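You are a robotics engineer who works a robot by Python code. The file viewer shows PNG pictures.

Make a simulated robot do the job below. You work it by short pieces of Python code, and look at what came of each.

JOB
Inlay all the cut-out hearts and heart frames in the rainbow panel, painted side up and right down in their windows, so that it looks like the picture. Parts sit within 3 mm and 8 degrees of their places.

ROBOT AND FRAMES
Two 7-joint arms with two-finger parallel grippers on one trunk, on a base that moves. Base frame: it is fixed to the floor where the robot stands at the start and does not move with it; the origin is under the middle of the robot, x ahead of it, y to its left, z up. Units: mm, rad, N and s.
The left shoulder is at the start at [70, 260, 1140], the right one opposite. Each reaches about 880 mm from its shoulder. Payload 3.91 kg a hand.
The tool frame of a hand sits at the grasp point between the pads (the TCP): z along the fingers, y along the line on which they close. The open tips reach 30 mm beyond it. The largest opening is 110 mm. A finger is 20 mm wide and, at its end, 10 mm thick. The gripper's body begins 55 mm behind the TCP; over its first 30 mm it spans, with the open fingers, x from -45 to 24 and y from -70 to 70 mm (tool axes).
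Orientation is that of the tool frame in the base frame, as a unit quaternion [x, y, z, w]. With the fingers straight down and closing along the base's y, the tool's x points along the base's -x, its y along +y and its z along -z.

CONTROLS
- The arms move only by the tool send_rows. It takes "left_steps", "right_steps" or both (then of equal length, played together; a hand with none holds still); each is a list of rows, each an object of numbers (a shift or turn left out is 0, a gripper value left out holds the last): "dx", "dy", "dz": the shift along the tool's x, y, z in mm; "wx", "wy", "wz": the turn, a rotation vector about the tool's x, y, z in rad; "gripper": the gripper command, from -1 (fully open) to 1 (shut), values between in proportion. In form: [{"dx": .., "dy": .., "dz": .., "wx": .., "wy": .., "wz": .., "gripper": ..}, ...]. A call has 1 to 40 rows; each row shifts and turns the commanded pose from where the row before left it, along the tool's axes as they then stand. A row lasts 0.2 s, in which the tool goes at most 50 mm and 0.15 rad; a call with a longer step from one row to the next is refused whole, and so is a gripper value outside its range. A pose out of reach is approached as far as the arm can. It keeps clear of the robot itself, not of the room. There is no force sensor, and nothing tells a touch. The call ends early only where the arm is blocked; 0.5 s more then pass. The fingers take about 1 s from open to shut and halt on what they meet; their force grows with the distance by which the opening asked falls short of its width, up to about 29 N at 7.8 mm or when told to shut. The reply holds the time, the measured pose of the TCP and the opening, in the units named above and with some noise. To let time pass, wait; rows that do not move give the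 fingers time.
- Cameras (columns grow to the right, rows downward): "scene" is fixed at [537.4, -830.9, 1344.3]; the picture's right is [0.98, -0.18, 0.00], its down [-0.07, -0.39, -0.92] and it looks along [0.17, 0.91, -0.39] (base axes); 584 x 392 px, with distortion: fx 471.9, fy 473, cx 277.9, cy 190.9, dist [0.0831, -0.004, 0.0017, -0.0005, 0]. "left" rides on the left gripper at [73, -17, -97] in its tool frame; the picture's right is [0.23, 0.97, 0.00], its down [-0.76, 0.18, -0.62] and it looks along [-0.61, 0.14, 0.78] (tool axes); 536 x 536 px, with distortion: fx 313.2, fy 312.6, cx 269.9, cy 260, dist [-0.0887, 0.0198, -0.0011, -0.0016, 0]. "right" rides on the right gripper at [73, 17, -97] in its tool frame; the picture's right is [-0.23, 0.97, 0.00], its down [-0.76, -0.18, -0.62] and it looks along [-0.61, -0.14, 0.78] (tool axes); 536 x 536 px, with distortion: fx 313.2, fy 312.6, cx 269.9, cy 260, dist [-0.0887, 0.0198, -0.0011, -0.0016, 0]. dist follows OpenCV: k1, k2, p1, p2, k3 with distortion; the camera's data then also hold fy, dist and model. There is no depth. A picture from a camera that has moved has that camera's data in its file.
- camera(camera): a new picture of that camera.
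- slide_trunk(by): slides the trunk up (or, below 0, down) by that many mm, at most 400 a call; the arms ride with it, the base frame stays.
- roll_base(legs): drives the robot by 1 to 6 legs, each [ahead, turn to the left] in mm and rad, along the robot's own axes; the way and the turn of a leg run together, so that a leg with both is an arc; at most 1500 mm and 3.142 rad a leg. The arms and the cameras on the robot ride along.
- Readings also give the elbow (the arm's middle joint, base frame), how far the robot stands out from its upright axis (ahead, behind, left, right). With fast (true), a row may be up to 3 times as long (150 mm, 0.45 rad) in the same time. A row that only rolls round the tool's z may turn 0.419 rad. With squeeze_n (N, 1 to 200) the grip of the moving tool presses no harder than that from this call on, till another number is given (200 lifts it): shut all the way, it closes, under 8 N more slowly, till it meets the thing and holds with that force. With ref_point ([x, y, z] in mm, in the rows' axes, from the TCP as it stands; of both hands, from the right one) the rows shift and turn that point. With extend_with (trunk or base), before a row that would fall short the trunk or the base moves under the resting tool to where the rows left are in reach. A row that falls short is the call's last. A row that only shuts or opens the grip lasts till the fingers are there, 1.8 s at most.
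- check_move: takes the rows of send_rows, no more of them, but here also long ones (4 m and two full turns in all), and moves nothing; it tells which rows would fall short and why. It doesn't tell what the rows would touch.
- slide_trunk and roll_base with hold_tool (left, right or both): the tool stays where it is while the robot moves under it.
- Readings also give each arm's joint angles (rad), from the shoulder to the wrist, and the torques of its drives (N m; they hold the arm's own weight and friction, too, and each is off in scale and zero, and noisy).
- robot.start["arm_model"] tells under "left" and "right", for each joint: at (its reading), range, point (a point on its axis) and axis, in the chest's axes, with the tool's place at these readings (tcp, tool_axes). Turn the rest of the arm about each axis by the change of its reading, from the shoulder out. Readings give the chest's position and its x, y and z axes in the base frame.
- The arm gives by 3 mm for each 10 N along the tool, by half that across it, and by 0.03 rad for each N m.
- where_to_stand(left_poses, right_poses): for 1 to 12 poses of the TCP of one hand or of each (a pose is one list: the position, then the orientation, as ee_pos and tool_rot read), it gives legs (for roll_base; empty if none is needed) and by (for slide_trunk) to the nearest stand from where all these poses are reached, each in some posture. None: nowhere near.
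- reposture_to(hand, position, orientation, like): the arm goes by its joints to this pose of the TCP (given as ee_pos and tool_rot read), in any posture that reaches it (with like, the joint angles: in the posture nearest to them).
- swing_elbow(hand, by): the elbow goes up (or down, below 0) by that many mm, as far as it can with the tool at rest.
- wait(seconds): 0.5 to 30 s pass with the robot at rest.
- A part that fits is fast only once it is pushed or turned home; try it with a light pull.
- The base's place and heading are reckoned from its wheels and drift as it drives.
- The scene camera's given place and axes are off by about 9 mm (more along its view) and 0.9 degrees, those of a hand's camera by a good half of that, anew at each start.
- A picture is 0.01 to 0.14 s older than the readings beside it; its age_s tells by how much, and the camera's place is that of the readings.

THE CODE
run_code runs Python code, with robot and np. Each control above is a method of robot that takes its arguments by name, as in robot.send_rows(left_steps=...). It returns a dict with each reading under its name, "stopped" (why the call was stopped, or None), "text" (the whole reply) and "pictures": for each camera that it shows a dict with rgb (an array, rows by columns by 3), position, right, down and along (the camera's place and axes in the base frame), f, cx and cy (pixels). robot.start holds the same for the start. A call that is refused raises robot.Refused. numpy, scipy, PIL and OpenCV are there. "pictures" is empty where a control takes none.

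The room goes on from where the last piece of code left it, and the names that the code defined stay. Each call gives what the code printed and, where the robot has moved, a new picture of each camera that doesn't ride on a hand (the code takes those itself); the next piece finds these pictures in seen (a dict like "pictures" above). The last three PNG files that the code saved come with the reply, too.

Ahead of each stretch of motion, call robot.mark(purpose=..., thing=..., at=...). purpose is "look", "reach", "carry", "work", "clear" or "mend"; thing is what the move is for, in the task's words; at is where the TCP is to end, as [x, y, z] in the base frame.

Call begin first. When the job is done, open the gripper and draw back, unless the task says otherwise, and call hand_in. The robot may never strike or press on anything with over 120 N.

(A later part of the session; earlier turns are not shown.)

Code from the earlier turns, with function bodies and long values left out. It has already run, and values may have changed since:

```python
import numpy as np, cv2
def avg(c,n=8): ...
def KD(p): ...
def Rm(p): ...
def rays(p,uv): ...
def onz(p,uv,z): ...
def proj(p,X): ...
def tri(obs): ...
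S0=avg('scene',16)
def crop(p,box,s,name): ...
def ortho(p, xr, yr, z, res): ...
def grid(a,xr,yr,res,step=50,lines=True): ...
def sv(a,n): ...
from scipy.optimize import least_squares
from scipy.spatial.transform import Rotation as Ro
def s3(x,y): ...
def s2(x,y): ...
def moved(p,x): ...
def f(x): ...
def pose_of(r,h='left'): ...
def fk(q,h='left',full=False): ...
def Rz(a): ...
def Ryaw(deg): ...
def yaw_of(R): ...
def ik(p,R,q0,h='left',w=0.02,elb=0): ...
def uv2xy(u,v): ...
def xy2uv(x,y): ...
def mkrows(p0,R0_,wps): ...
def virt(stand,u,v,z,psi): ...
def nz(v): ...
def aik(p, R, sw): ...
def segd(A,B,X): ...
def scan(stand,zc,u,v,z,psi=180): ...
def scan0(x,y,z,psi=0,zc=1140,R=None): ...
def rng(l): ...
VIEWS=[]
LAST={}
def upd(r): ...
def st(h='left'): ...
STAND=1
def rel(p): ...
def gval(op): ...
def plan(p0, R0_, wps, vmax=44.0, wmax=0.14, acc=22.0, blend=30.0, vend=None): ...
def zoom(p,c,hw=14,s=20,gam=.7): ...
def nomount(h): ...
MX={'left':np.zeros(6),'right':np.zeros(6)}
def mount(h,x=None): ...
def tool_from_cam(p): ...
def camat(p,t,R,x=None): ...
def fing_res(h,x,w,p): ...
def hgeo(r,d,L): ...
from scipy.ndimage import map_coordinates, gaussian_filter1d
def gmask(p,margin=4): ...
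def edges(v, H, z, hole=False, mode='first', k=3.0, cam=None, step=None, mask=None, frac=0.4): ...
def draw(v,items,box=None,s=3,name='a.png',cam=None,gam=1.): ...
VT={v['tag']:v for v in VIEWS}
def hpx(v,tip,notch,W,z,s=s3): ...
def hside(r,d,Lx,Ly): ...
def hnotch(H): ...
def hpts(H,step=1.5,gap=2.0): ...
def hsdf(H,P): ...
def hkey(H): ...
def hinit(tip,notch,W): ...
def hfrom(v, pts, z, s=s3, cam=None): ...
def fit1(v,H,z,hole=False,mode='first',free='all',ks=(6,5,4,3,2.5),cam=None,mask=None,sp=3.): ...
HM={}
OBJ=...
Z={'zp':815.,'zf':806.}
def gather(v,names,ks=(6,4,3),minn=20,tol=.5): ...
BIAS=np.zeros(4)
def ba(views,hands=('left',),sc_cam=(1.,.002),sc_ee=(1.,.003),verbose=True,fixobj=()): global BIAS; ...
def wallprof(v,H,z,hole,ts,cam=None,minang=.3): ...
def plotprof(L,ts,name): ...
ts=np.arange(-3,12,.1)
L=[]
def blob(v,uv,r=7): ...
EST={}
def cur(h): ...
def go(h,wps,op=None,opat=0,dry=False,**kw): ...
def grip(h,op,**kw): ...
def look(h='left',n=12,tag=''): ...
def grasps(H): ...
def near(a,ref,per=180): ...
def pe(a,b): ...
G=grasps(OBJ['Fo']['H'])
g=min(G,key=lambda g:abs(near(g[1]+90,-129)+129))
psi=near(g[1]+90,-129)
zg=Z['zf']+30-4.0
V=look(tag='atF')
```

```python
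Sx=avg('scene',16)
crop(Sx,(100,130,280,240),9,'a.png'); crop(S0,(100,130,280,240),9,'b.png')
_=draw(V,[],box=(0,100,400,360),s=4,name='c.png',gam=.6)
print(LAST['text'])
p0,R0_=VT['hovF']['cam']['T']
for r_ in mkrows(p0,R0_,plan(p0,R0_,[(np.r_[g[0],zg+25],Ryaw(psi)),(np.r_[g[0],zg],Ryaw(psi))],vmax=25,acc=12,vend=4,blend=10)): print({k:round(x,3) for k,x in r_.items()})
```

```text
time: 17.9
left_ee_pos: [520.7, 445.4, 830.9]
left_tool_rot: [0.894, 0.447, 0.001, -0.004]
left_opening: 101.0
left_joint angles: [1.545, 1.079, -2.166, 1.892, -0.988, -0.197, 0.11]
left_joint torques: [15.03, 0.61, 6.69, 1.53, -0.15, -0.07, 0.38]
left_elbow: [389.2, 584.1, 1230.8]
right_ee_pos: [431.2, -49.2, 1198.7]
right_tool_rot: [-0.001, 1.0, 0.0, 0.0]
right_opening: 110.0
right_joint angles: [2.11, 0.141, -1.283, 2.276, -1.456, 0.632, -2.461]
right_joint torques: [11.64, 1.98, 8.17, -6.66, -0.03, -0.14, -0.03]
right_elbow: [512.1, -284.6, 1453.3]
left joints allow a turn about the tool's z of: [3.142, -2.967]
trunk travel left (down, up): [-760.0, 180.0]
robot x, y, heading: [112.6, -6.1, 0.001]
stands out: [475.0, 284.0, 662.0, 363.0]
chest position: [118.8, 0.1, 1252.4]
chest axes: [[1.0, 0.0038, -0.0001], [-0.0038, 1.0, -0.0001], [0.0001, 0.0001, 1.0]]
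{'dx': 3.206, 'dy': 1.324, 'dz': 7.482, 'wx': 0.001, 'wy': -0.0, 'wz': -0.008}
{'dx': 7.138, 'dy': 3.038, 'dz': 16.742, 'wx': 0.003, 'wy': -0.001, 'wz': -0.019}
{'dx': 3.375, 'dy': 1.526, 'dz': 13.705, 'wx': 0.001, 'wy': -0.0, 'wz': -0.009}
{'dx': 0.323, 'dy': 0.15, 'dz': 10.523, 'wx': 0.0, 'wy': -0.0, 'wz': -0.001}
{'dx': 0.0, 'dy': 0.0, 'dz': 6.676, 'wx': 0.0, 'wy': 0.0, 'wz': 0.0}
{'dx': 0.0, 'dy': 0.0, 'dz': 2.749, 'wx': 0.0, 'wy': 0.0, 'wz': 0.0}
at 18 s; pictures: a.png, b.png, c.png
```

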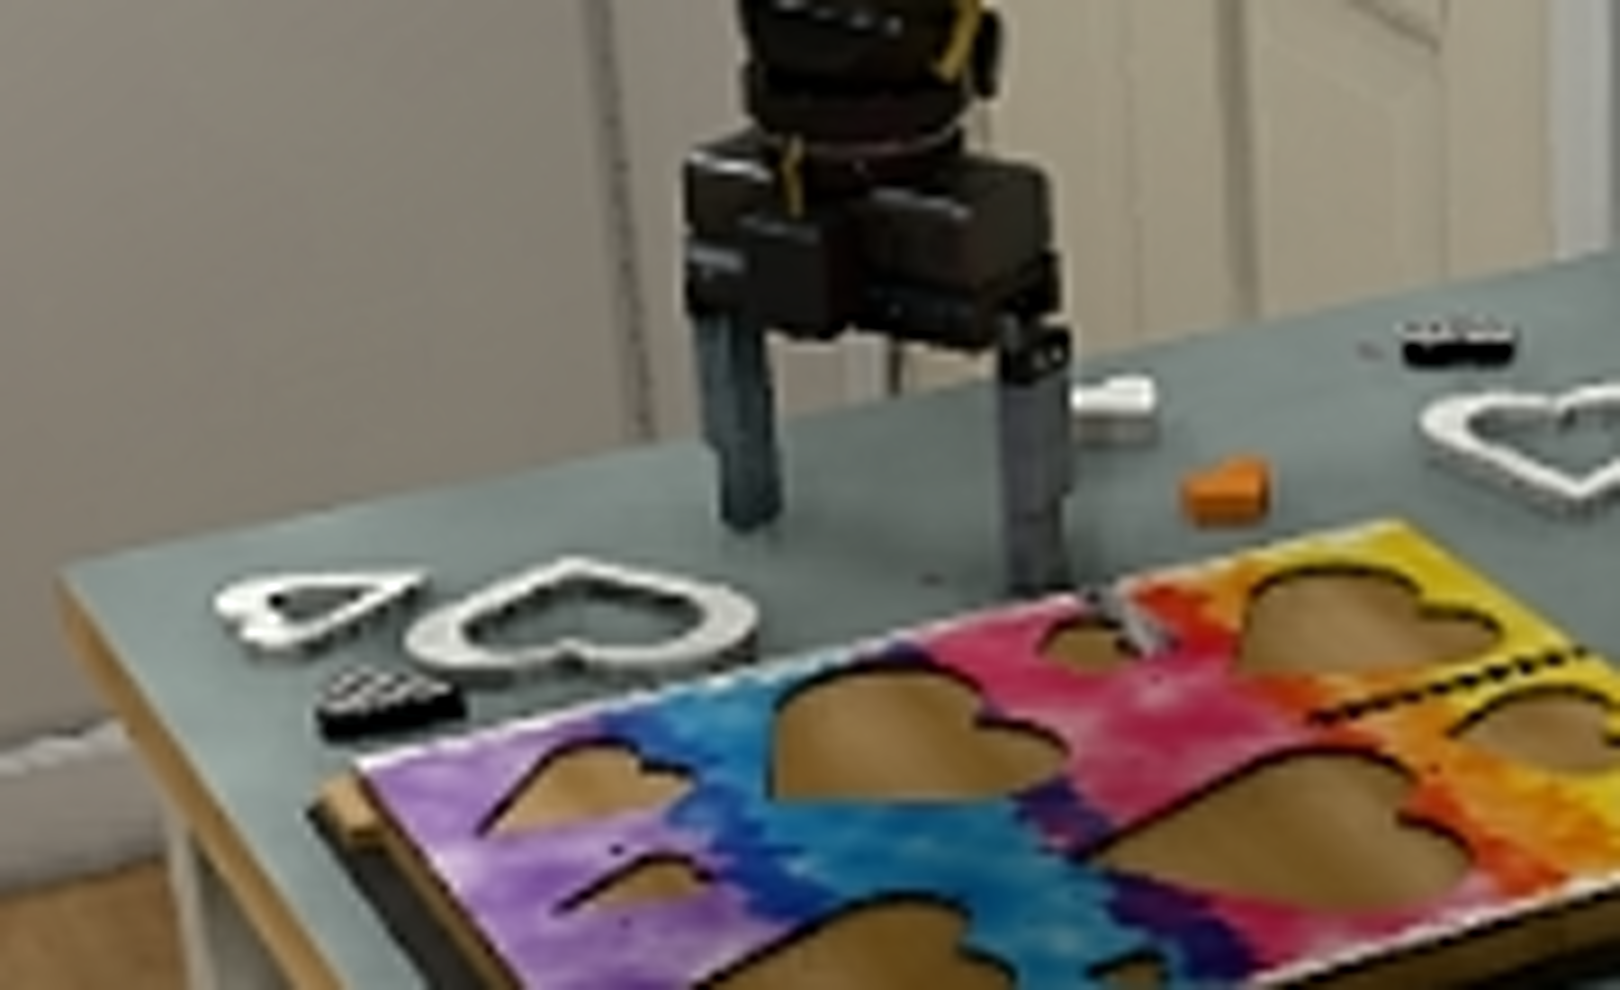

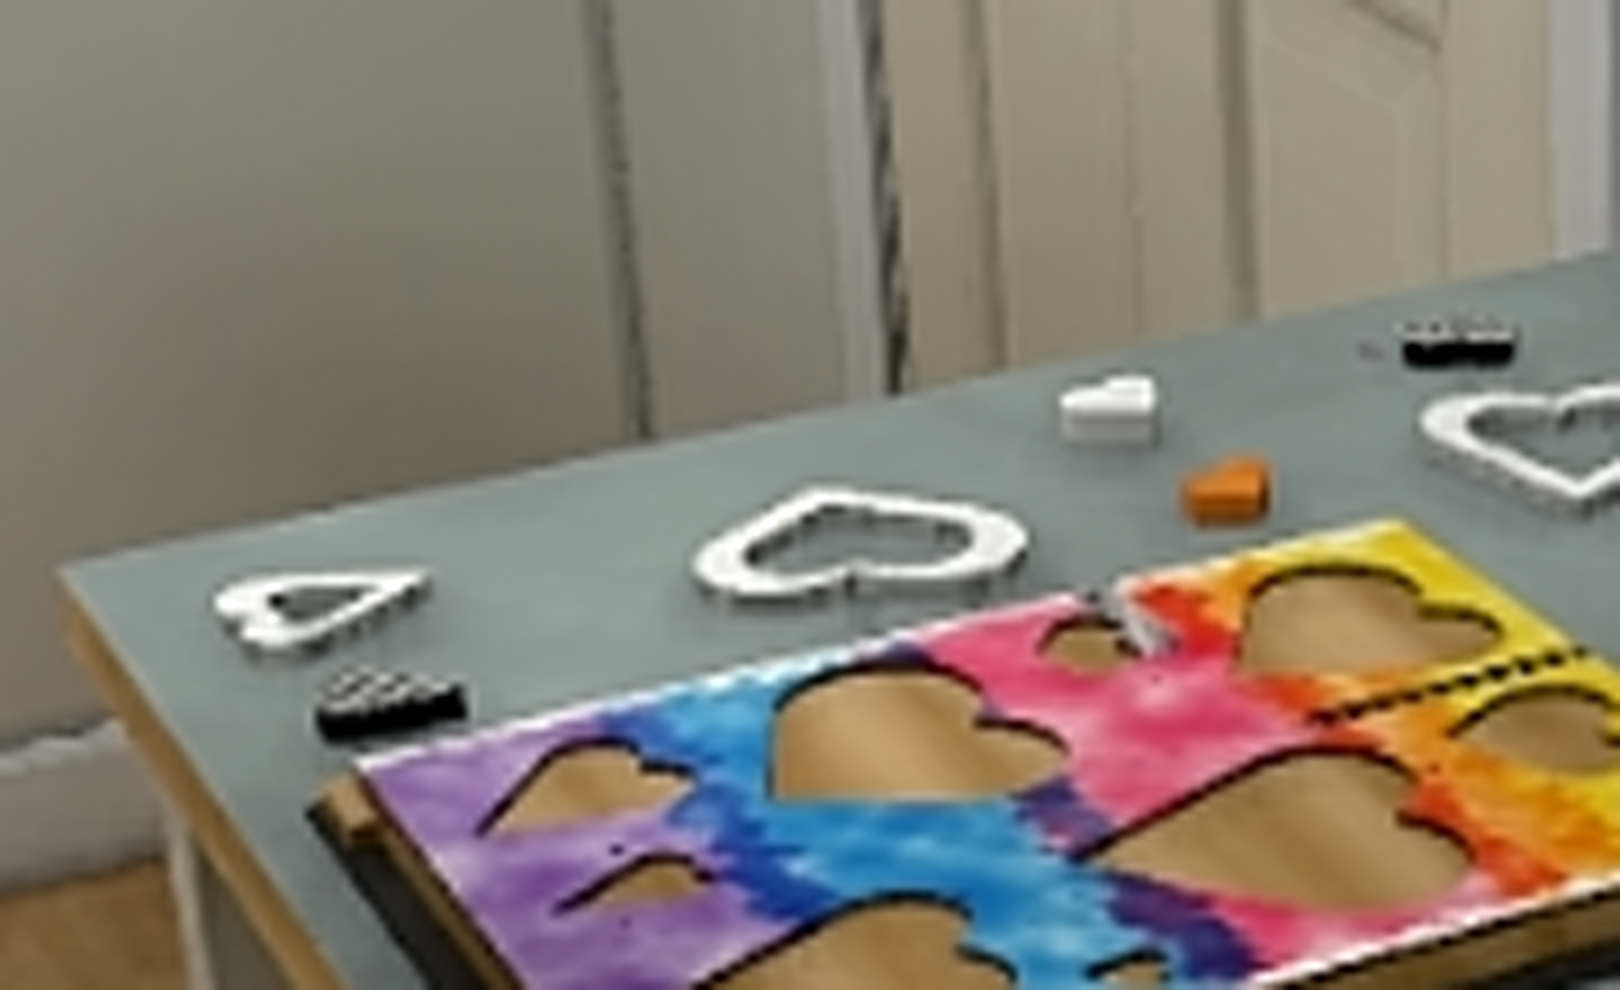

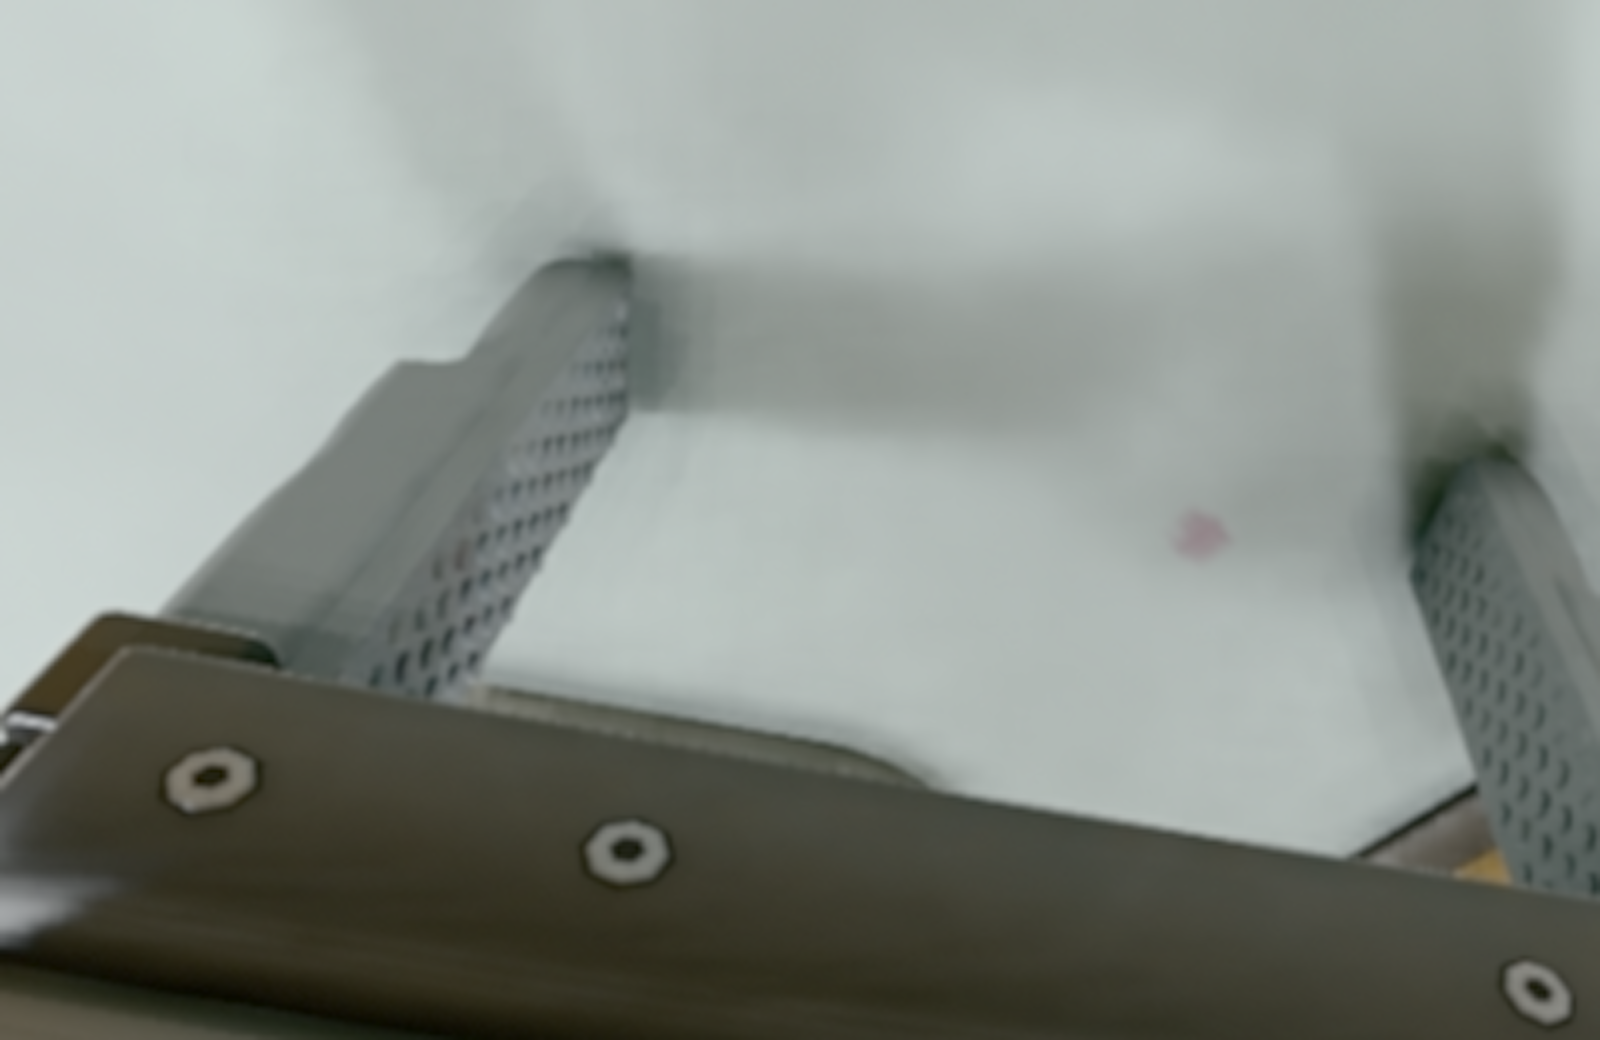

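```python
def s9(x,y): return (100+(x+.5)/9-.5,130+(y+.5)/9-.5)
def s7(x,y): return (100+(x+.5)/7-.5,145+(y+.5)/7-.5)
cor=[('Fo',0,s9(822,487)),('Fo',1,s9(852,566)),('wF',0,s9(767,801)),('wF',1,s9(980,714)),('wA',0,s9(1236,668)),('wA',1,s9(1420,603)),('wE',0,s9(1068,857)),('wE',1,s9(1404,809)),('wI',0,s9(553,911)),('Eo',0,s7(1228,281)),('wB',0,s7(1122,467)),('Jo',0,(275+946/7-.43,115+787/7-.43))]
X=np.array([np.r_[hkey(OBJ[k]['H'])[j],Z[OBJ[k]['z']]] for k,j,_ in cor]);U=np.array([c[2] for c in cor])
o=least_squares(lambda x:np.r_[(proj(moved(S0,x),X)-U).ravel()/.5,x[:3]/9,x[3:]/.015],np.zeros(6),loss='soft_l1');print(o.x.round(4),(proj(moved(S0,o.x),X)-U).round(1).ravel())
SX=o.x.copy()
def sview(p):
    v=dict(p); v['cam']=moved(p,SX); v['mask']=np.zeros((600,600),np.uint8); return v
SV0=sview(S0); SV=sview(Sx)
a=onz(SV['cam'],[s9(572,557),s9(568,647)],Z['zf'])[:,:2]
def place_by(H,tip,notch):
    k=hkey(H); dth=np.arctan2(*(np.array(notch)-tip)[::-1])-np.arctan2(*(k[1]-k[0])[::-1]); H=H.copy(); H[2]+=dth; H[:2]+=(np.array(tip)+notch)/2-hkey(H)[:2].mean(0); return H
print(fit1(SV0,OBJ['Fo']['H'],Z['zf'],mode='white',free='pose',ks=(2,2))[0]-OBJ['Fo']['H'])
Hn=fit1(SV,place_by(OBJ['Fo']['H'],*a),Z['zf'],mode='white',free='pose',ks=(3,2,2));print(Hn)
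# other parts near it
v=VT['mid']; Hi=OBJ['wI']['H'].copy(); a=onz(v['cam'],[s3(262,268),s3(122,192)],812)[:,:2]; HI_=place_by(Hi,*a)
HH=hfrom(SV,[(430,568),(243,622),(217,600),(262,573),(265,645),(325,632)],Z['zf'],s=s9);print(HH,HI_)
_=draw(SV,[(Hn[0],Z['zf']),(HH,Z['zf']),(HI_,812)]+[(o['H'],Z[o['z']]) for k,o in OBJ.items() if k[0]!='F'],box=(100,130,280,240),s=9)
print(grasps(Hn[0]))
```

```text
[-2.7457 -2.8651 -0.6897 -0.006   0.004   0.0102] [-1.  -0.2  0.7 -0.2  0.7 -0.3 -0.1  0.1 -0.2  0.8 -0.   0.1  0.   0.2 -0.4  0.2  0.  -0.1  0.1  0.2 -0.1 -0.2  0.2 -0.2]
[-0.39231805 -2.28736529  0.00391742  0.          0.          0.          0.          0.        ]
(array([425.4438789 , 387.01244859,  -1.63461161,  29.28059296,  26.49567996,  23.74704243,  55.23689146,  -9.33274135]), np.float64(0.13874842302166615), 31)
[338.12217752 414.4935555   -3.07603474  13.92804245  21.38540424  11.80994939  41.59431362 -22.8230843 ] [362.47187918 349.59106777   3.25757054   9.15209265   7.68565468   6.33702282  34.51421175   5.95686889]
[(array([409.9058015 , 399.88788672]), np.float64(54.310342116579264), np.float64(80.96771614636654), np.float64(17.078744915930432), np.float64(57.34137379688607)), (array([437.89181878, 397.12244714]), np.float64(134.06424838306194), np.float64(90.91586205506063), np.float64(18.613969932485084), np.float64(50.56545458750599))]
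at 18 s; pictures: a.png
```

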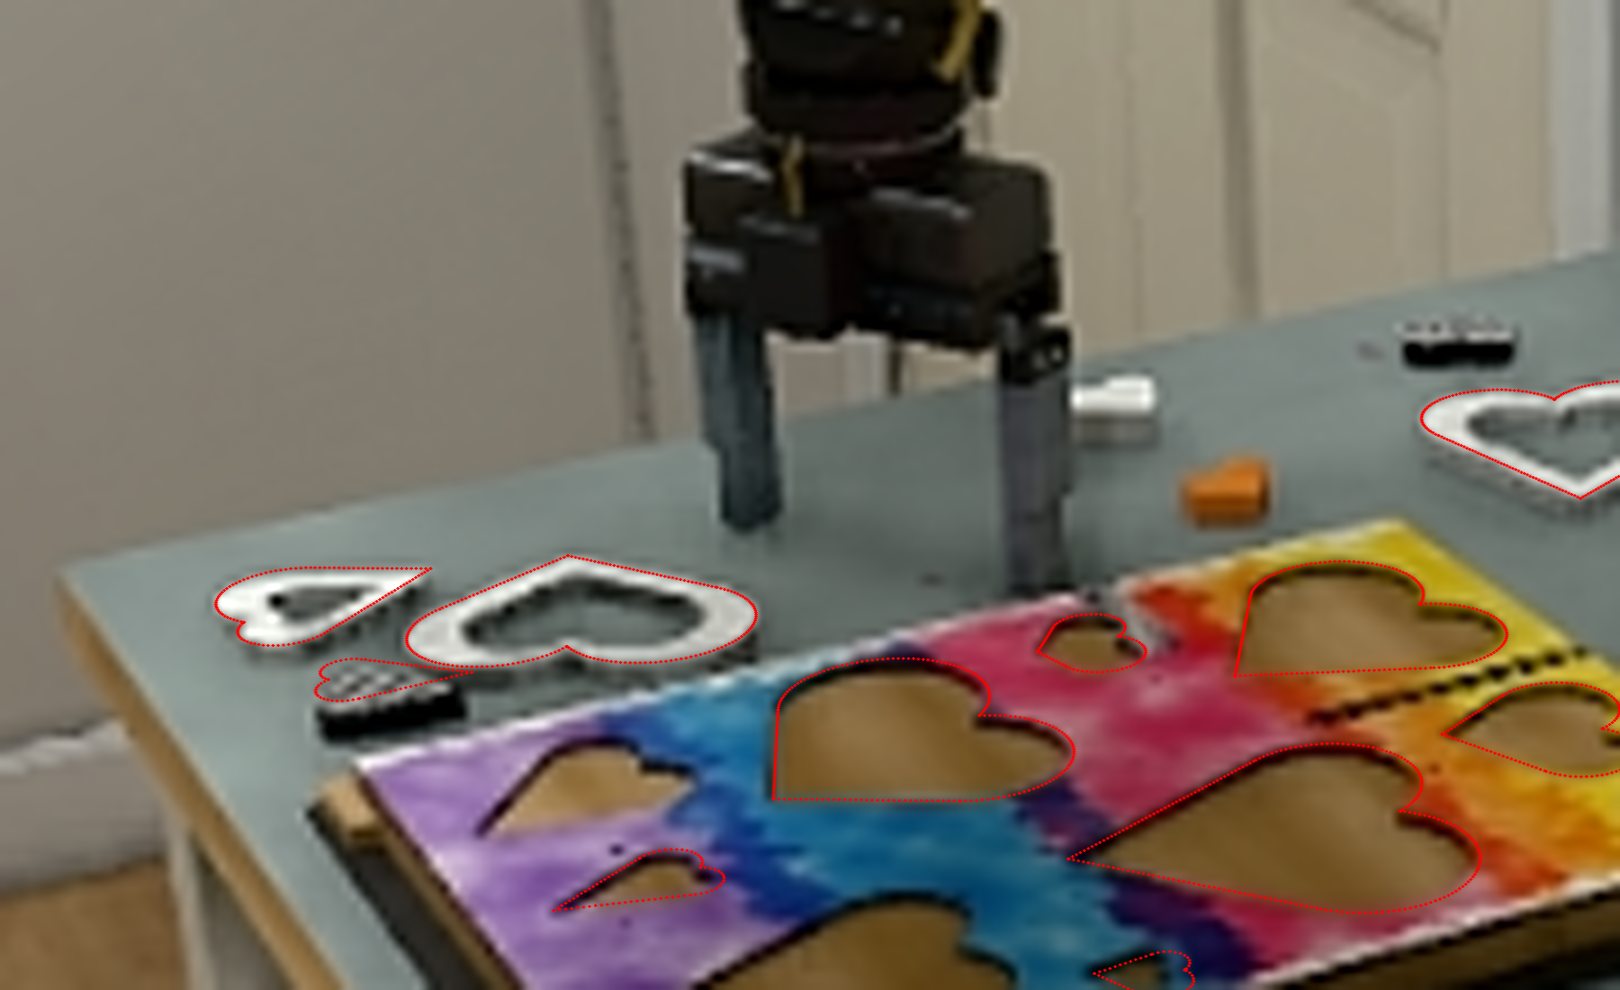

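```python
def hmove(H,Hold,Hnew):
    H=H.copy(); dth=Hnew[2]-Hold[2]; H[:2]=Rz(dth)[:2,:2]@(H[:2]-Hold[:2])+Hnew[:2]; H[2]+=dth; return H
# keep the old sightings under another name for the calibration
for k in('Fo','Fo_in'):
    OBJ[k+'0']=dict(OBJ[k],H=OBJ[k]['H'].copy())
    for v in VIEWS:
        if k in v['obs']: v['obs'][k+'0']=v['obs'].pop(k)
Hn_=Hn[0].copy();Hn_[:2]+=[.4,2.3]
OBJ['Fo_in']['H']=hmove(OBJ['Fo_in']['H'],OBJ['Fo']['H'],Hn_);OBJ['Fo']['H']=Hn_
g=grasps(Hn_)[1]; psi=near(g[1]+90,-129)
robot.mark(purpose='mend',thing='white heart frame',at=[float(g[0][0]),float(g[0][1]),833])
p0=cur('left')[0]
go('left',[(p0+[-3,-2,32],Ryaw(-128)),(np.r_[g[0],868],Ryaw(psi))],blend=15,op=g[2]+11); st()
V=look(tag='hovF2'); print(pe(V['T0'],EST['left']),pe((V['tcp'],V['R']),EST['left']))
_=draw(V,[(OBJ['Fo']['H'],Z['zf']),(OBJ['Fo_in']['H'],Z['zf'])])
```

```text
left t 20.1 pos [440.7 400.1 866.2] yaw -135.7 z-axis [-0.007  0.008 -1.   ] open 102.0 q [1.524, 1.152, -2.089, 2.271, -1.143, -0.363, 0.243] elbow [363.9, 595.8, 1233.4] chest [119.1, -0.4, 1256.8]
(array([ 1.42,  1.11, -0.48]), array([4.5, 7.4, 4.1])) (array([ 2.41,  0.68, -1.8 ]), array([7.8, 7.5, 4.2]))
at 20 s; pictures: scene, a.png
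```

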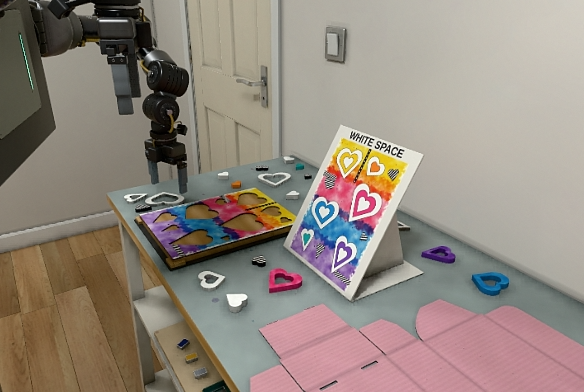

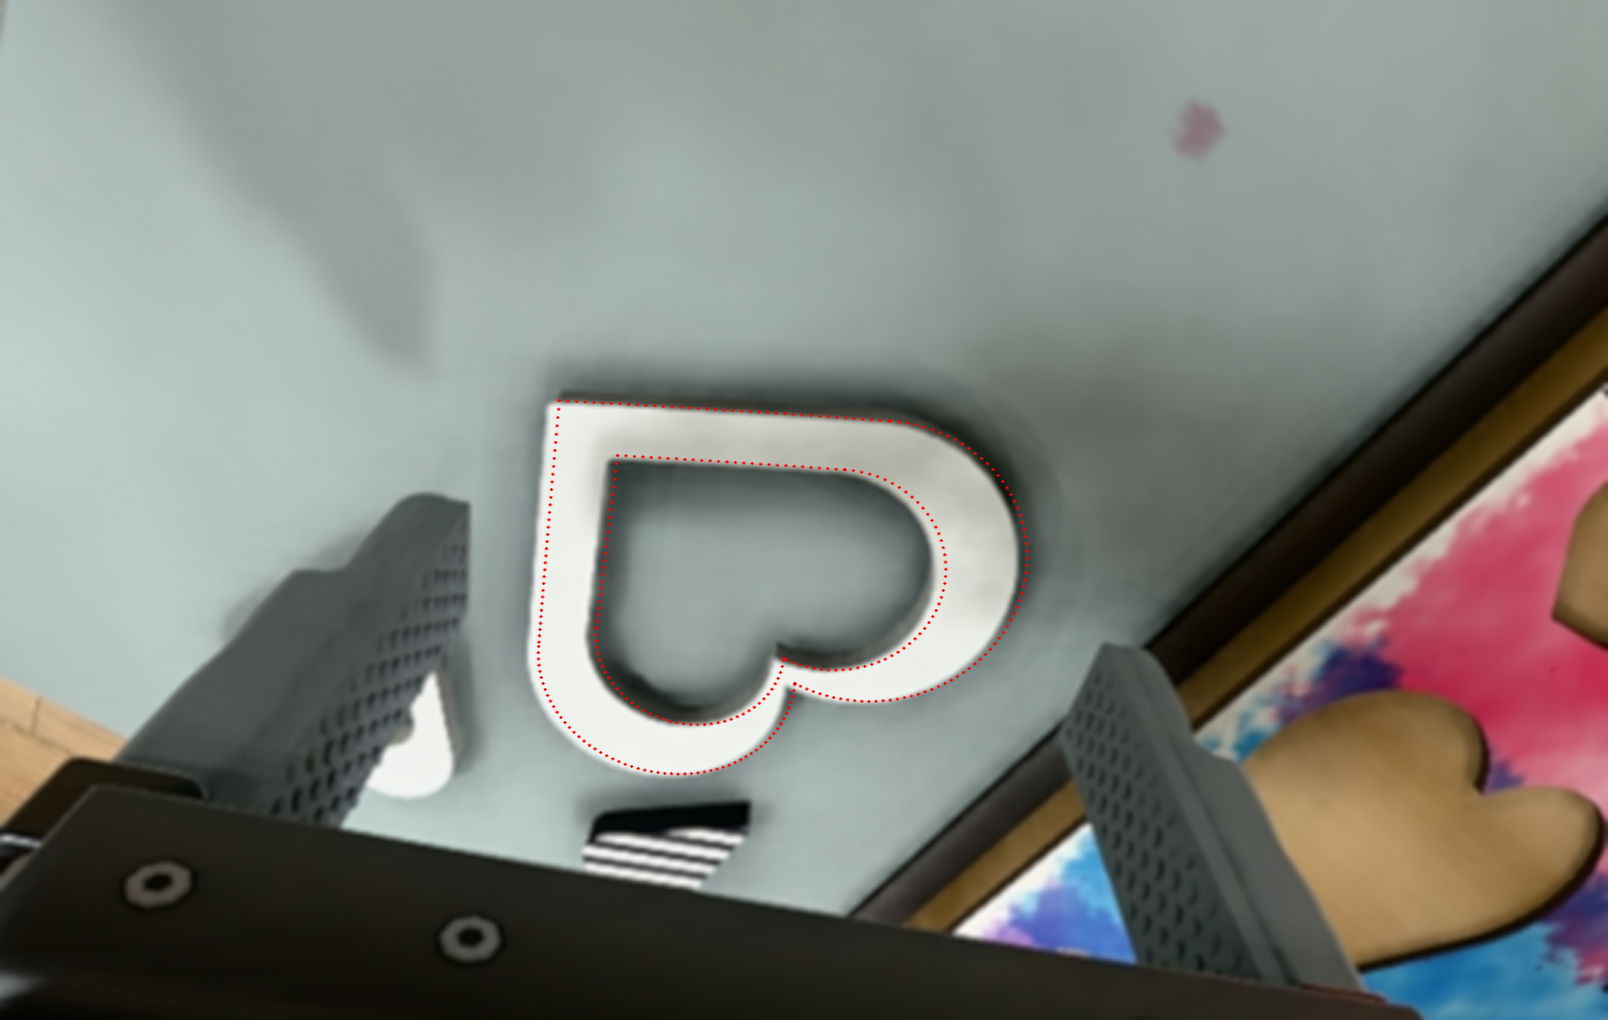

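```python
def vpose(v,d): return v['T0'][0]+d[:3],cv2.Rodrigues(np.array(d[3:6],float))[0]@v['T0'][1]
def eres(h,T,obs,H,z,o):
    ray,sc,w=obs; t,R=T; c,M=mount(h); C=t+R@c; D=ray@(M@R.T); P=C+D*((z-C[2])/D[:,2])[:,None]
    j=2 if o['mode']=='win' else 0
    return hsdf(H,P)*sc*(-1 if o['hole'] else 1)-np.where(w,BIAS[j+1],BIAS[j])*o.get('b',1)
def loc(v,fixed=(),free=(),ks=(6,4,3),setest=True,pr=True,sc=(1.,.002,1.,.003)):
    # fixed: names with known pose; free: groups of names moving as one body
    h=v['hand']; names=list(fixed)+[k for g in free for k in g]
    ee=np.r_[v['tcp']-v['T0'][0],Ro.from_matrix(v['R']@v['T0'][1].T).as_rotvec()]
    for rep in range(2):
        gather(v,names,ks=ks if rep==0 else (3,))
        def Hs(x):
            out={k:OBJ[k]['H'] for k in fixed}
            for i,g in enumerate(free):
                H0=OBJ[g[0]]['H']; H1=H0.copy(); H1[:3]+=x[6+3*i:9+3*i]
                for k in g: out[k]=hmove(OBJ[k]['H'],H0,H1)
            return out
        def f(x):
            T=vpose(v,x); HH=Hs(x); r=[x[:6]/np.repeat(sc[:2],3),(x[:6]-ee)/np.repeat(sc[2:],3),x[6:]/50]
            for k in names:
                if k in v['obs']:
                    e=eres(h,T,v['obs'][k],HH[k],Z[OBJ[k]['z']],OBJ[k])/.5; r.append(e/(1+(e/1.)**2)**.25)
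            return np.concatenate(r)
        o=least_squares(f,np.r_[v.get('dx',np.zeros(6)),np.zeros(3*len(free))],x_scale='jac')
        for k,H in Hs(o.x).items(): OBJ[k]['H']=H
        v['dx']=o.x[:6].copy(); v['cam']=camat(v,*vpose(v,v['dx']))
    T=v['cam']['T']
    if pr:
        sd=np.sqrt(np.diag(np.linalg.inv(o.jac.T@o.jac)))[:6]*[1,1,1,1e3,1e3,1e3]
        print(v['tag'],'pose',T[0].round(2),'yaw %.2f'%yaw_of(T[1]),'z',(T[1][:,2]*1e3).round(1)[:2],'sd',sd.round(2),'\n  vs cam',*pe(T,v['T0']),'vs ee',*pe(T,(v['tcp'],v['R'])),'vs plan',*(pe(T,v['est']) if v.get('est') else ''))
        print('  ',{k:(len(v['obs'][k][1]),float(np.sqrt(np.mean(eres(h,T,v['obs'][k],OBJ[k]['H'],Z[OBJ[k]['z']],OBJ[k])**2)).round(2))) for k in names if k in v['obs']})
    if setest: EST[h]=T
    return T
T=loc(V,['wF'],[('Fo','Fo_in')]); print(OBJ['Fo']['H'],grasps(OBJ['Fo']['H'])[1])
```

```text
hovF2 pose [442.13 399.96 867.5 ] yaw -135.69 z [-5.6  3.1] sd [0.21 0.2  0.09 0.89 1.03 1.35] 
  vs cam [ 2.42 -0.57 -0.02] [-1.4 -1.8  0.2] vs ee [ 1.43 -0.14  1.3 ] [-4.7 -1.8  0.1] vs plan [ 3.84  0.54 -0.5 ] [3.1 5.6 4.3]
   {'wF': (90, 0.18), 'Fo': (245, 0.1), 'Fo_in': (172, 0.13)}
[426.50746504 389.45054807  -1.63522271  29.28059296  26.49567996  23.74704243  55.23689146  -9.33274135] (array([438.96158083, 399.55293778]), np.float64(134.0292348721456), np.float64(90.91586205506063), np.float64(18.613969932485084), np.float64(50.56545458750599))
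at 20 s; pictures: none, as the robot has not moved
```

```python
g=grasps(OBJ['Fo']['H'])[1]; psi=near(g[1]+90,-129)
robot.mark(purpose='reach',thing='white heart frame',at=[float(g[0][0]),float(g[0][1]),833])
go('left',[(np.r_[g[0],zg+18],Ryaw(psi)),(np.r_[g[0],zg],Ryaw(psi))],vmax=20,acc=10,vend=4,blend=6); st()
V=look(tag='atF2'); T=loc(V,[],[('Fo','Fo_in')])
g=grasps(OBJ['Fo']['H'])[1]; print('grasp in tool',T[1].T@(np.r_[g[0],Z['zf']]-T[0]),near(g[1]+90,-129)-yaw_of(T[1]))
_=draw(V,[(OBJ['Fo']['H'],Z['zf']),(OBJ['Fo_in']['H'],Z['zf'])])
```

```text
left t 21.3 pos [435.6 398.3 832.8] yaw -136.2 z-axis [ 0.002  0.005 -1.   ] open 102.0 q [1.419, 1.136, -2.098, 2.211, -1.047, -0.438, 0.166] elbow [365.9, 591.9, 1212.9] chest [119.1, -0.3, 1256.7]
code21:4: RuntimeWarning: invalid value encountered in arcsin
  D=np.hypot(Lx,d-Ly); return np.arctan2(d-Ly,Lx)+np.arcsin(min(r/D,.999)),np.sqrt(max(D*D-r*r,1e-6))
atF2 pose [435.26 399.2  834.2 ] yaw -136.13 z [2.1 3.4] sd [0.71 0.71 0.06 1.2  1.09 1.66] 
  vs cam [ 0.34 -0.9   0.98] [-1.1  0.2 -0.6] vs ee [-0.34  0.9   1.4 ] [-1.8  0.1  1.3] vs plan [-3.7  -0.35  1.22] [ 3.4 -2.1 -2.8]
   {'Fo': (260, 0.11), 'Fo_in': (206, 0.12)}
grasp in tool [ 1.25996513  0.94264608 27.2192042 ] 0.25177620584335614
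at 21 s; pictures: scene, a.png
```

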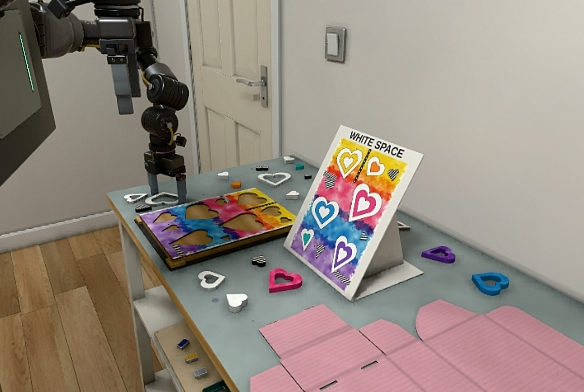

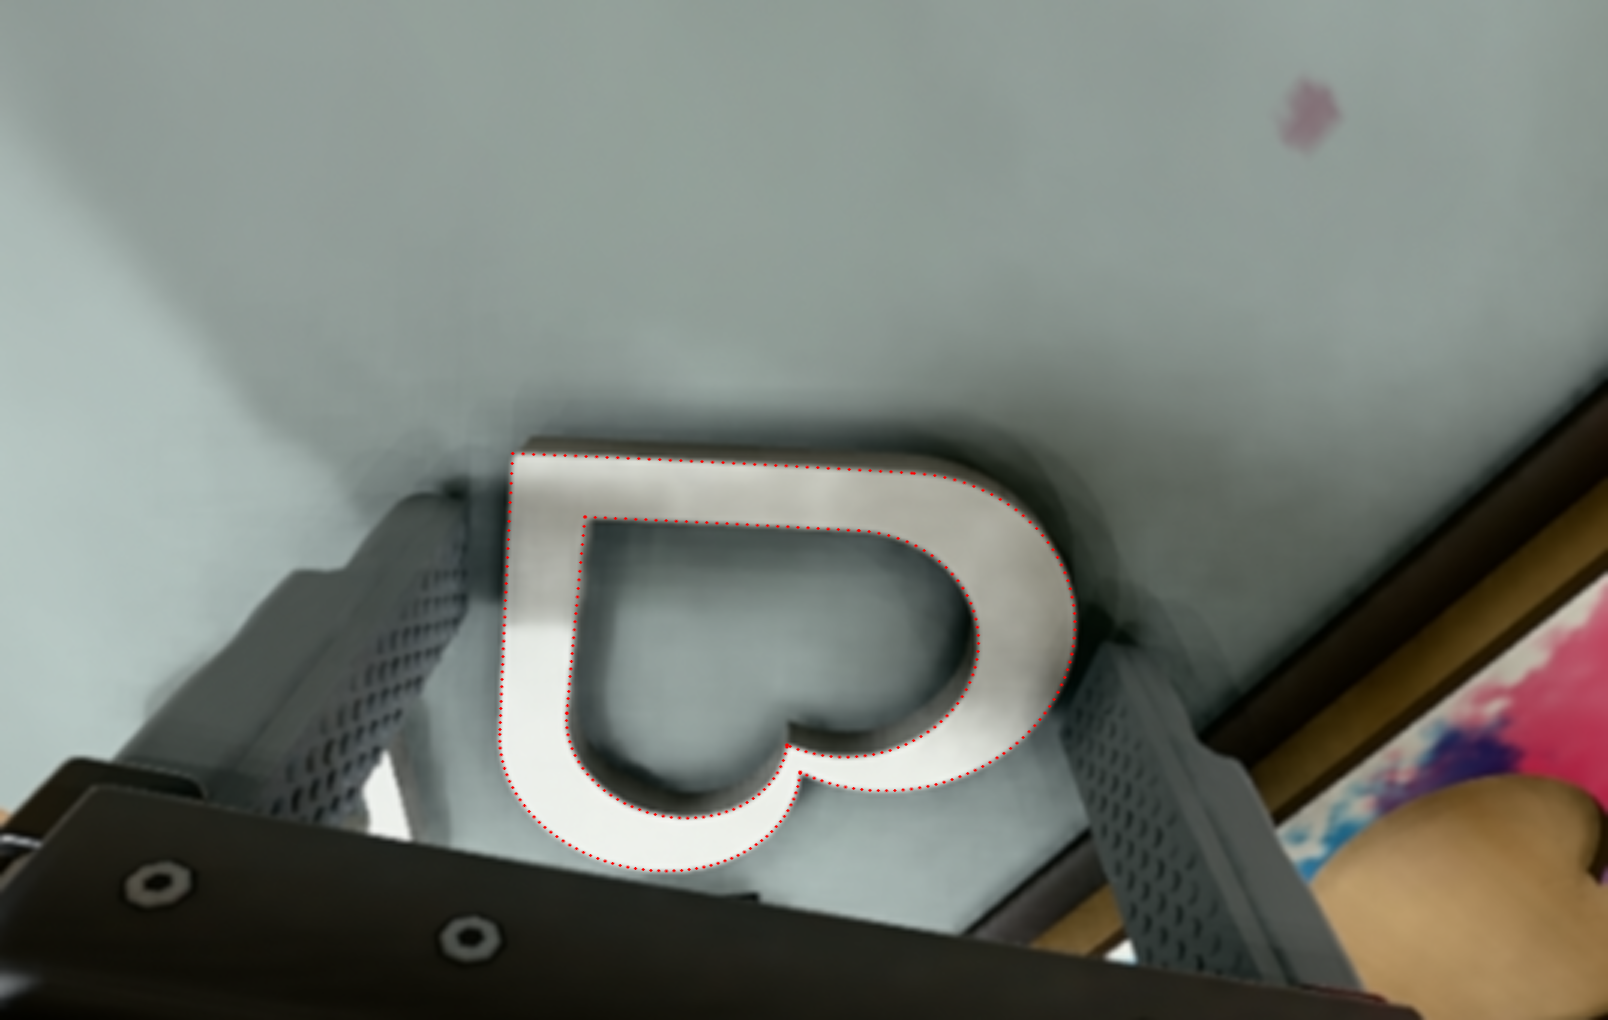

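```python
def closeat(h,dz=0.,sq=14,dx=0.,dy=0.):
    rows=[] if abs(dz)<.35 and abs(dx)+abs(dy)<.5 else [dict(dx=float(dx),dy=float(dy),dz=float(dz))]
    if rows: p,R=cur(h); EST[h]=(p+R@[dx,dy,dz],R)
    upd(robot.send_rows(**{h+'_steps':rows+[{'gripper':1.}]},squeeze_n=sq)); st(h)
closeat('left',1.1)
V=look(tag='gripF'); T=loc(V,[],[('Fo','Fo_in')])
g=grasps(OBJ['Fo']['H'])[1]; print('grasp in tool',T[1].T@(np.r_[g[0],Z['zf']]-T[0]),near(g[1]+90,-129)-yaw_of(T[1]))
_=draw(V,[(OBJ['Fo']['H'],Z['zf']),(OBJ['Fo_in']['H'],Z['zf'])])
```

```text
left t 22.6 pos [434.6 399.2 831.9] yaw -136.2 z-axis [ 0.002  0.005 -1.   ] open 90.2 q [1.414, 1.138, -2.096, 2.208, -1.044, -0.438, 0.159] elbow [364.9, 595.4, 1213.5] chest [119.1, -0.5, 1256.7]
gripF pose [434.45 399.13 832.66] yaw -136.19 z [1.3 2.8] sd [0.71 0.71 0.08 1.22 1.21 1.66] 
  vs cam [0.15 0.07 1.52] [-0.6 -0.1 -0.1] vs ee [-0.15 -0.07  0.76] [-2.4  0.9  0.3] vs plan [-0.81 -0.08 -0.44] [-0.7  0.8 -1.1]
   {'Fo': (201, 0.12), 'Fo_in': (207, 0.11)}
grasp in tool [ 1.27251171 -0.00857299 25.6748717 ] 0.4156043422524647
at 23 s; pictures: scene, a.png
```

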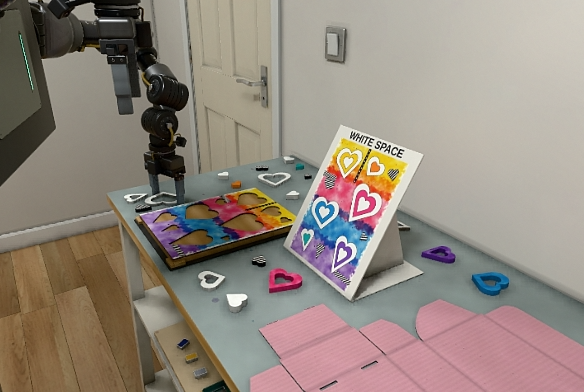

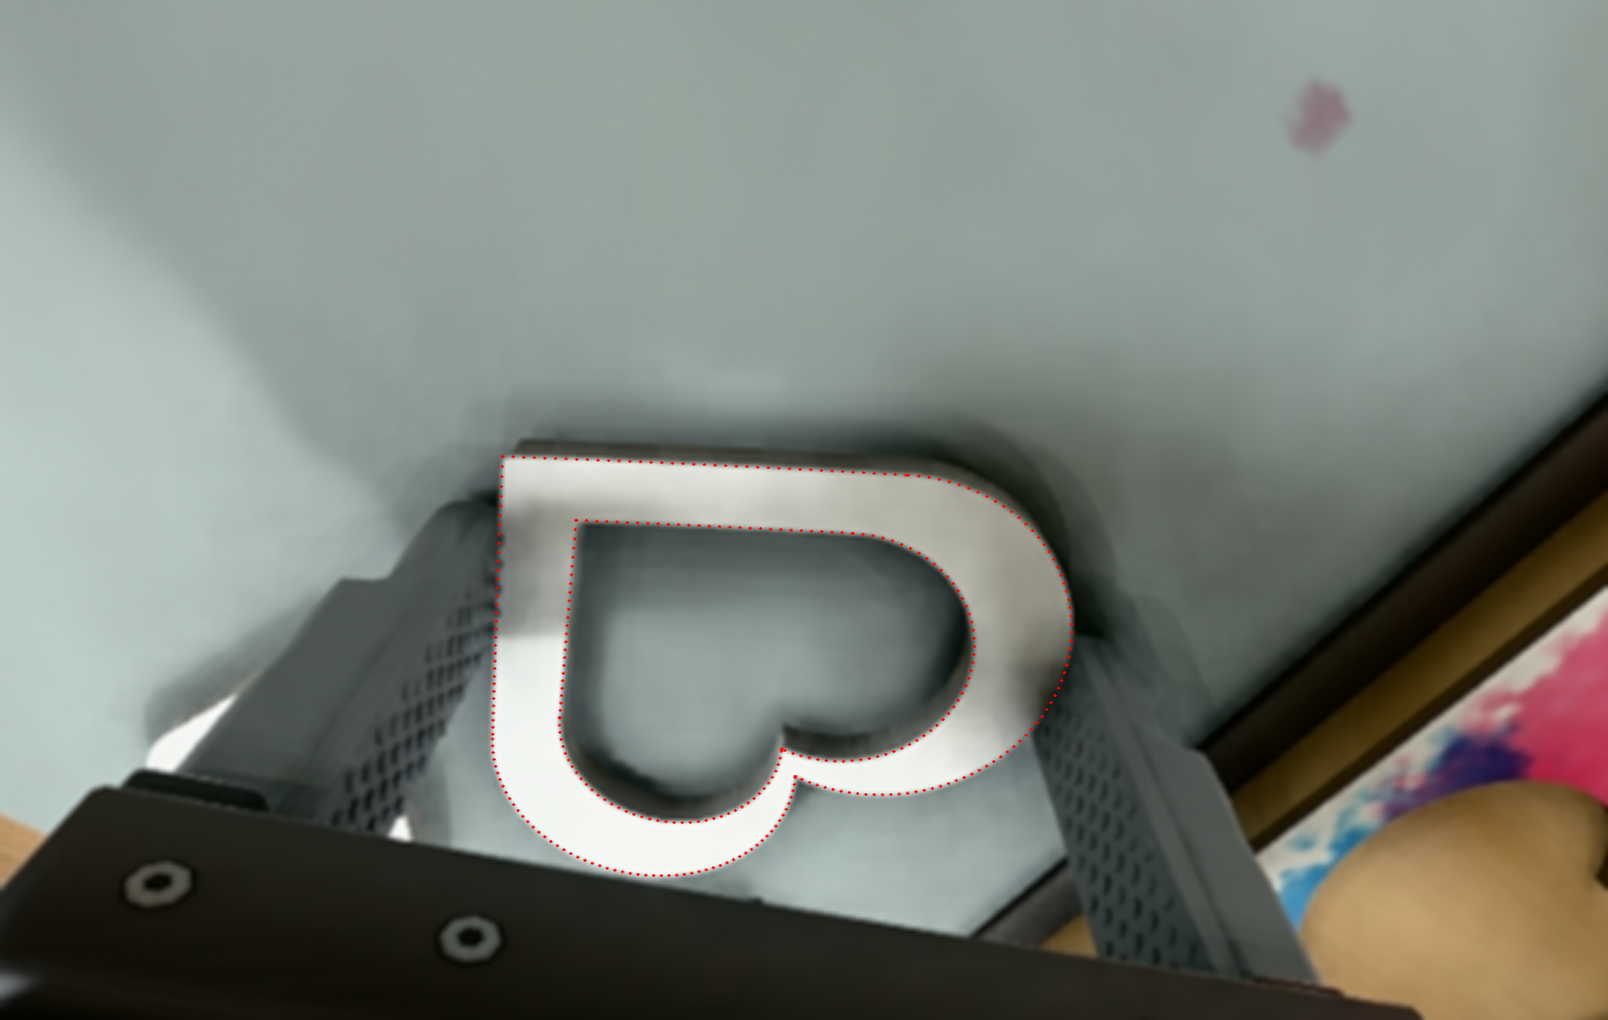

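```python
HELD={}
def hloc(H): H=H.copy();H[:3]=0;return H
def take(h,names,thick,T=None):
    # held body: pose of its top-face frame in the tool frame
    t,R=T or EST[h]; H0=OBJ[names[0]]['H']; z=Z[OBJ[names[0]]['z']]
    HELD[h]=dict(names=names,thick=thick,t=R.T@(np.r_[H0[:2],z]-t),R=R.T@Rz(H0[2]),H={k:hmove(OBJ[k]['H'],H0,hloc(H0)) for k in names})
def seat(Hp,Hw):
    # pose of the part outline centred in the window outline
    P,_=hpts(hloc(Hp),1.,1.5)
    f=lambda x:hsdf(Hw,P@Rz(x[2])[:2,:2].T+x[:2])+x[3]
    o=least_squares(f,np.r_[Hw[:3],.6]); H=Hp.copy();H[:3]=o.x[:3]; return H,o.x[3],np.abs(o.fun).max()
def tool_for(h,H,ztop):
    hd=HELD[h]; R=Rz(H[2])@hd['R'].T; return np.r_[H[:2],ztop]-R@hd['t'],R
def part_pose(h,T=None):
    hd=HELD[h]; t,R=T or EST[h]; return t+R@hd['t'],R@hd['R']
def heldcam(v,hd): return camat(v,-hd['R'].T@hd['t'],hd['R'].T)
def heldmask(v,hd,margin=3):
    c=heldcam(v,hd); m=np.zeros((536,536),np.uint8); ks=hd['names']
    for z in np.linspace(0,-hd['thick'],6):
        a=np.zeros_like(m)
        for k,val in zip(ks,(1,0)):
            P,_=hpts(hd['H'][k],1,0); cv2.fillPoly(a,[proj(c,np.c_[P,np.full(len(P),z)]).round().astype(np.int32)],val)
        m|=a
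    return cv2.dilate(m,np.ones((2*margin+1,2*margin+1),np.uint8))
def fitheld(v,ks=(4,2.5,2.5),sig=(2.,2.,.6,.01,.01,.03),pr=True):
    h=v['hand']; hd=HELD[h]; gm=gmask(v,3); t0,R0_=hd['t'].copy(),hd['R'].copy(); x=np.zeros(6); K,D=KD(v)
    pose=lambda x:(t0+x[:3],cv2.Rodrigues(x[3:].copy())[0]@R0_)
    for k_ in ks:
        c=heldcam(v,hd); ob={}
        for k in hd['names']:
            uv,sc,w=edges(v,hd['H'][k],0.,OBJ[k]['hole'],OBJ[k]['mode'],k_,cam=c,mask=gm,step=.8)
            if len(uv)>5: nn=cv2.undistortPointsIter(uv.reshape(-1,1,2),K,D,None,None,(3,50,1e-9)).reshape(-1,2); ob[k]=(np.c_[nn,np.ones(len(nn))],sc,w)
        def f(x,raw=False):
            t,R=pose(x); e=np.concatenate([eres(h,(-R.T@t,R.T),ob[k],hd['H'][k],0.,OBJ[k]) for k in ob])
            if raw: return e
            e=e/.5; return np.r_[x/sig,e/(1+(e/(.7 if k_<3 else 2))**2)**.4]
        x=least_squares(f,x,x_scale='jac').x; hd['t'],hd['R']=pose(x)
    v['mask']=gmask(v)|heldmask(v,hd); v['held']=dict(hd)
    e=f(x,True)
    if pr: print('held: shift',x[:3].round(2),'rot',(x[3:]*1e3).round(1),'n',len(e),'e80 %.2f'%np.percentile(abs(e),80),'t',hd['t'].round(2))
def drawheld(v,items,box=None,s=3,name='a.png',gam=1.):
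    a=draw(v,items,box,s,None,gam=gam); hd=v['held']; c=heldcam(v,hd); x0,y0=[int(b) for b in (box or (0,0))[:2]]
    for k in hd['names']:
        P,_=hpts(hd['H'][k],1.5,0)
        for q in (proj(c,np.c_[P,np.zeros(len(P))])-[x0,y0]+.5)*s-.5: cv2.circle(a,(int(q[0]*16),int(q[1]*16)),14,(0,255,0),-1,cv2.LINE_AA,4)
    sv(a,name)
take('left',['Fo','Fo_in'],7.8)
Ht,cl,mx=seat(OBJ['Fo']['H'],OBJ['wF']['H']);print(Ht,cl,mx)
tp,Rt=tool_for('left',Ht,Z['zp']+7.8+22); print(tp,yaw_of(Rt))
robot.mark(purpose='carry',thing='white heart frame',at=[float(tp[0]),float(tp[1]),float(tp[2]-25)])
p0,R0_=cur('left')
go('left',[(p0+[0,0,50],R0_),(tp+[0,0,18],Rt),(tp,Rt)],blend=22,vend=8); st()
V=look(tag='overF'); fitheld(V); T=loc(V,[k for k in OBJ if k[0]=='w'])
drawheld(V,[(o['H'],Z['zp']) for k,o in OBJ.items() if k[0]=='w'])
```

```text
[528.70967589 270.60164173   0.54253606  29.28059296  26.49567996  23.74704243  55.23689146  -9.33274135] 0.5469133767825926 0.23507304955621866
[514.63382183 274.83480204 874.11738072] -11.609983036179674
left t 27.1 pos [515.7 273.4 872.5] yaw -11.7 z-axis [-0.004  0.    -1.   ] open 90.2 q [1.534, 0.721, -1.981, 2.166, -1.222, -0.258, 2.77] elbow [492.2, 489.0, 1225.9] chest [119.1, 0.7, 1246.0]
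held: shift [-0.06  0.02 -0.09] rot [1.7 0.1 0.5] n 514 e80 0.22 t [-14.78  -1.26  25.54]
overF pose [515.17 274.44 874.37] yaw -11.61 z [-0.2  3.9] sd [0.07 0.1  0.09 1.31 1.14 0.54] 
  vs cam [ 0.32 -0.56  0.51] [ 1.8 -3.2  1.2] vs ee [-0.53  1.04  1.87] [ 3.5 -3.8  1.6] vs plan [ 0.54 -0.39  0.25] [ 4.4 -2.8 -0.1]
   {'wF': (131, 0.22), 'wD': (35, 0.31), 'wI': (88, 0.31)}
at 27 s; pictures: scene, a.png
```

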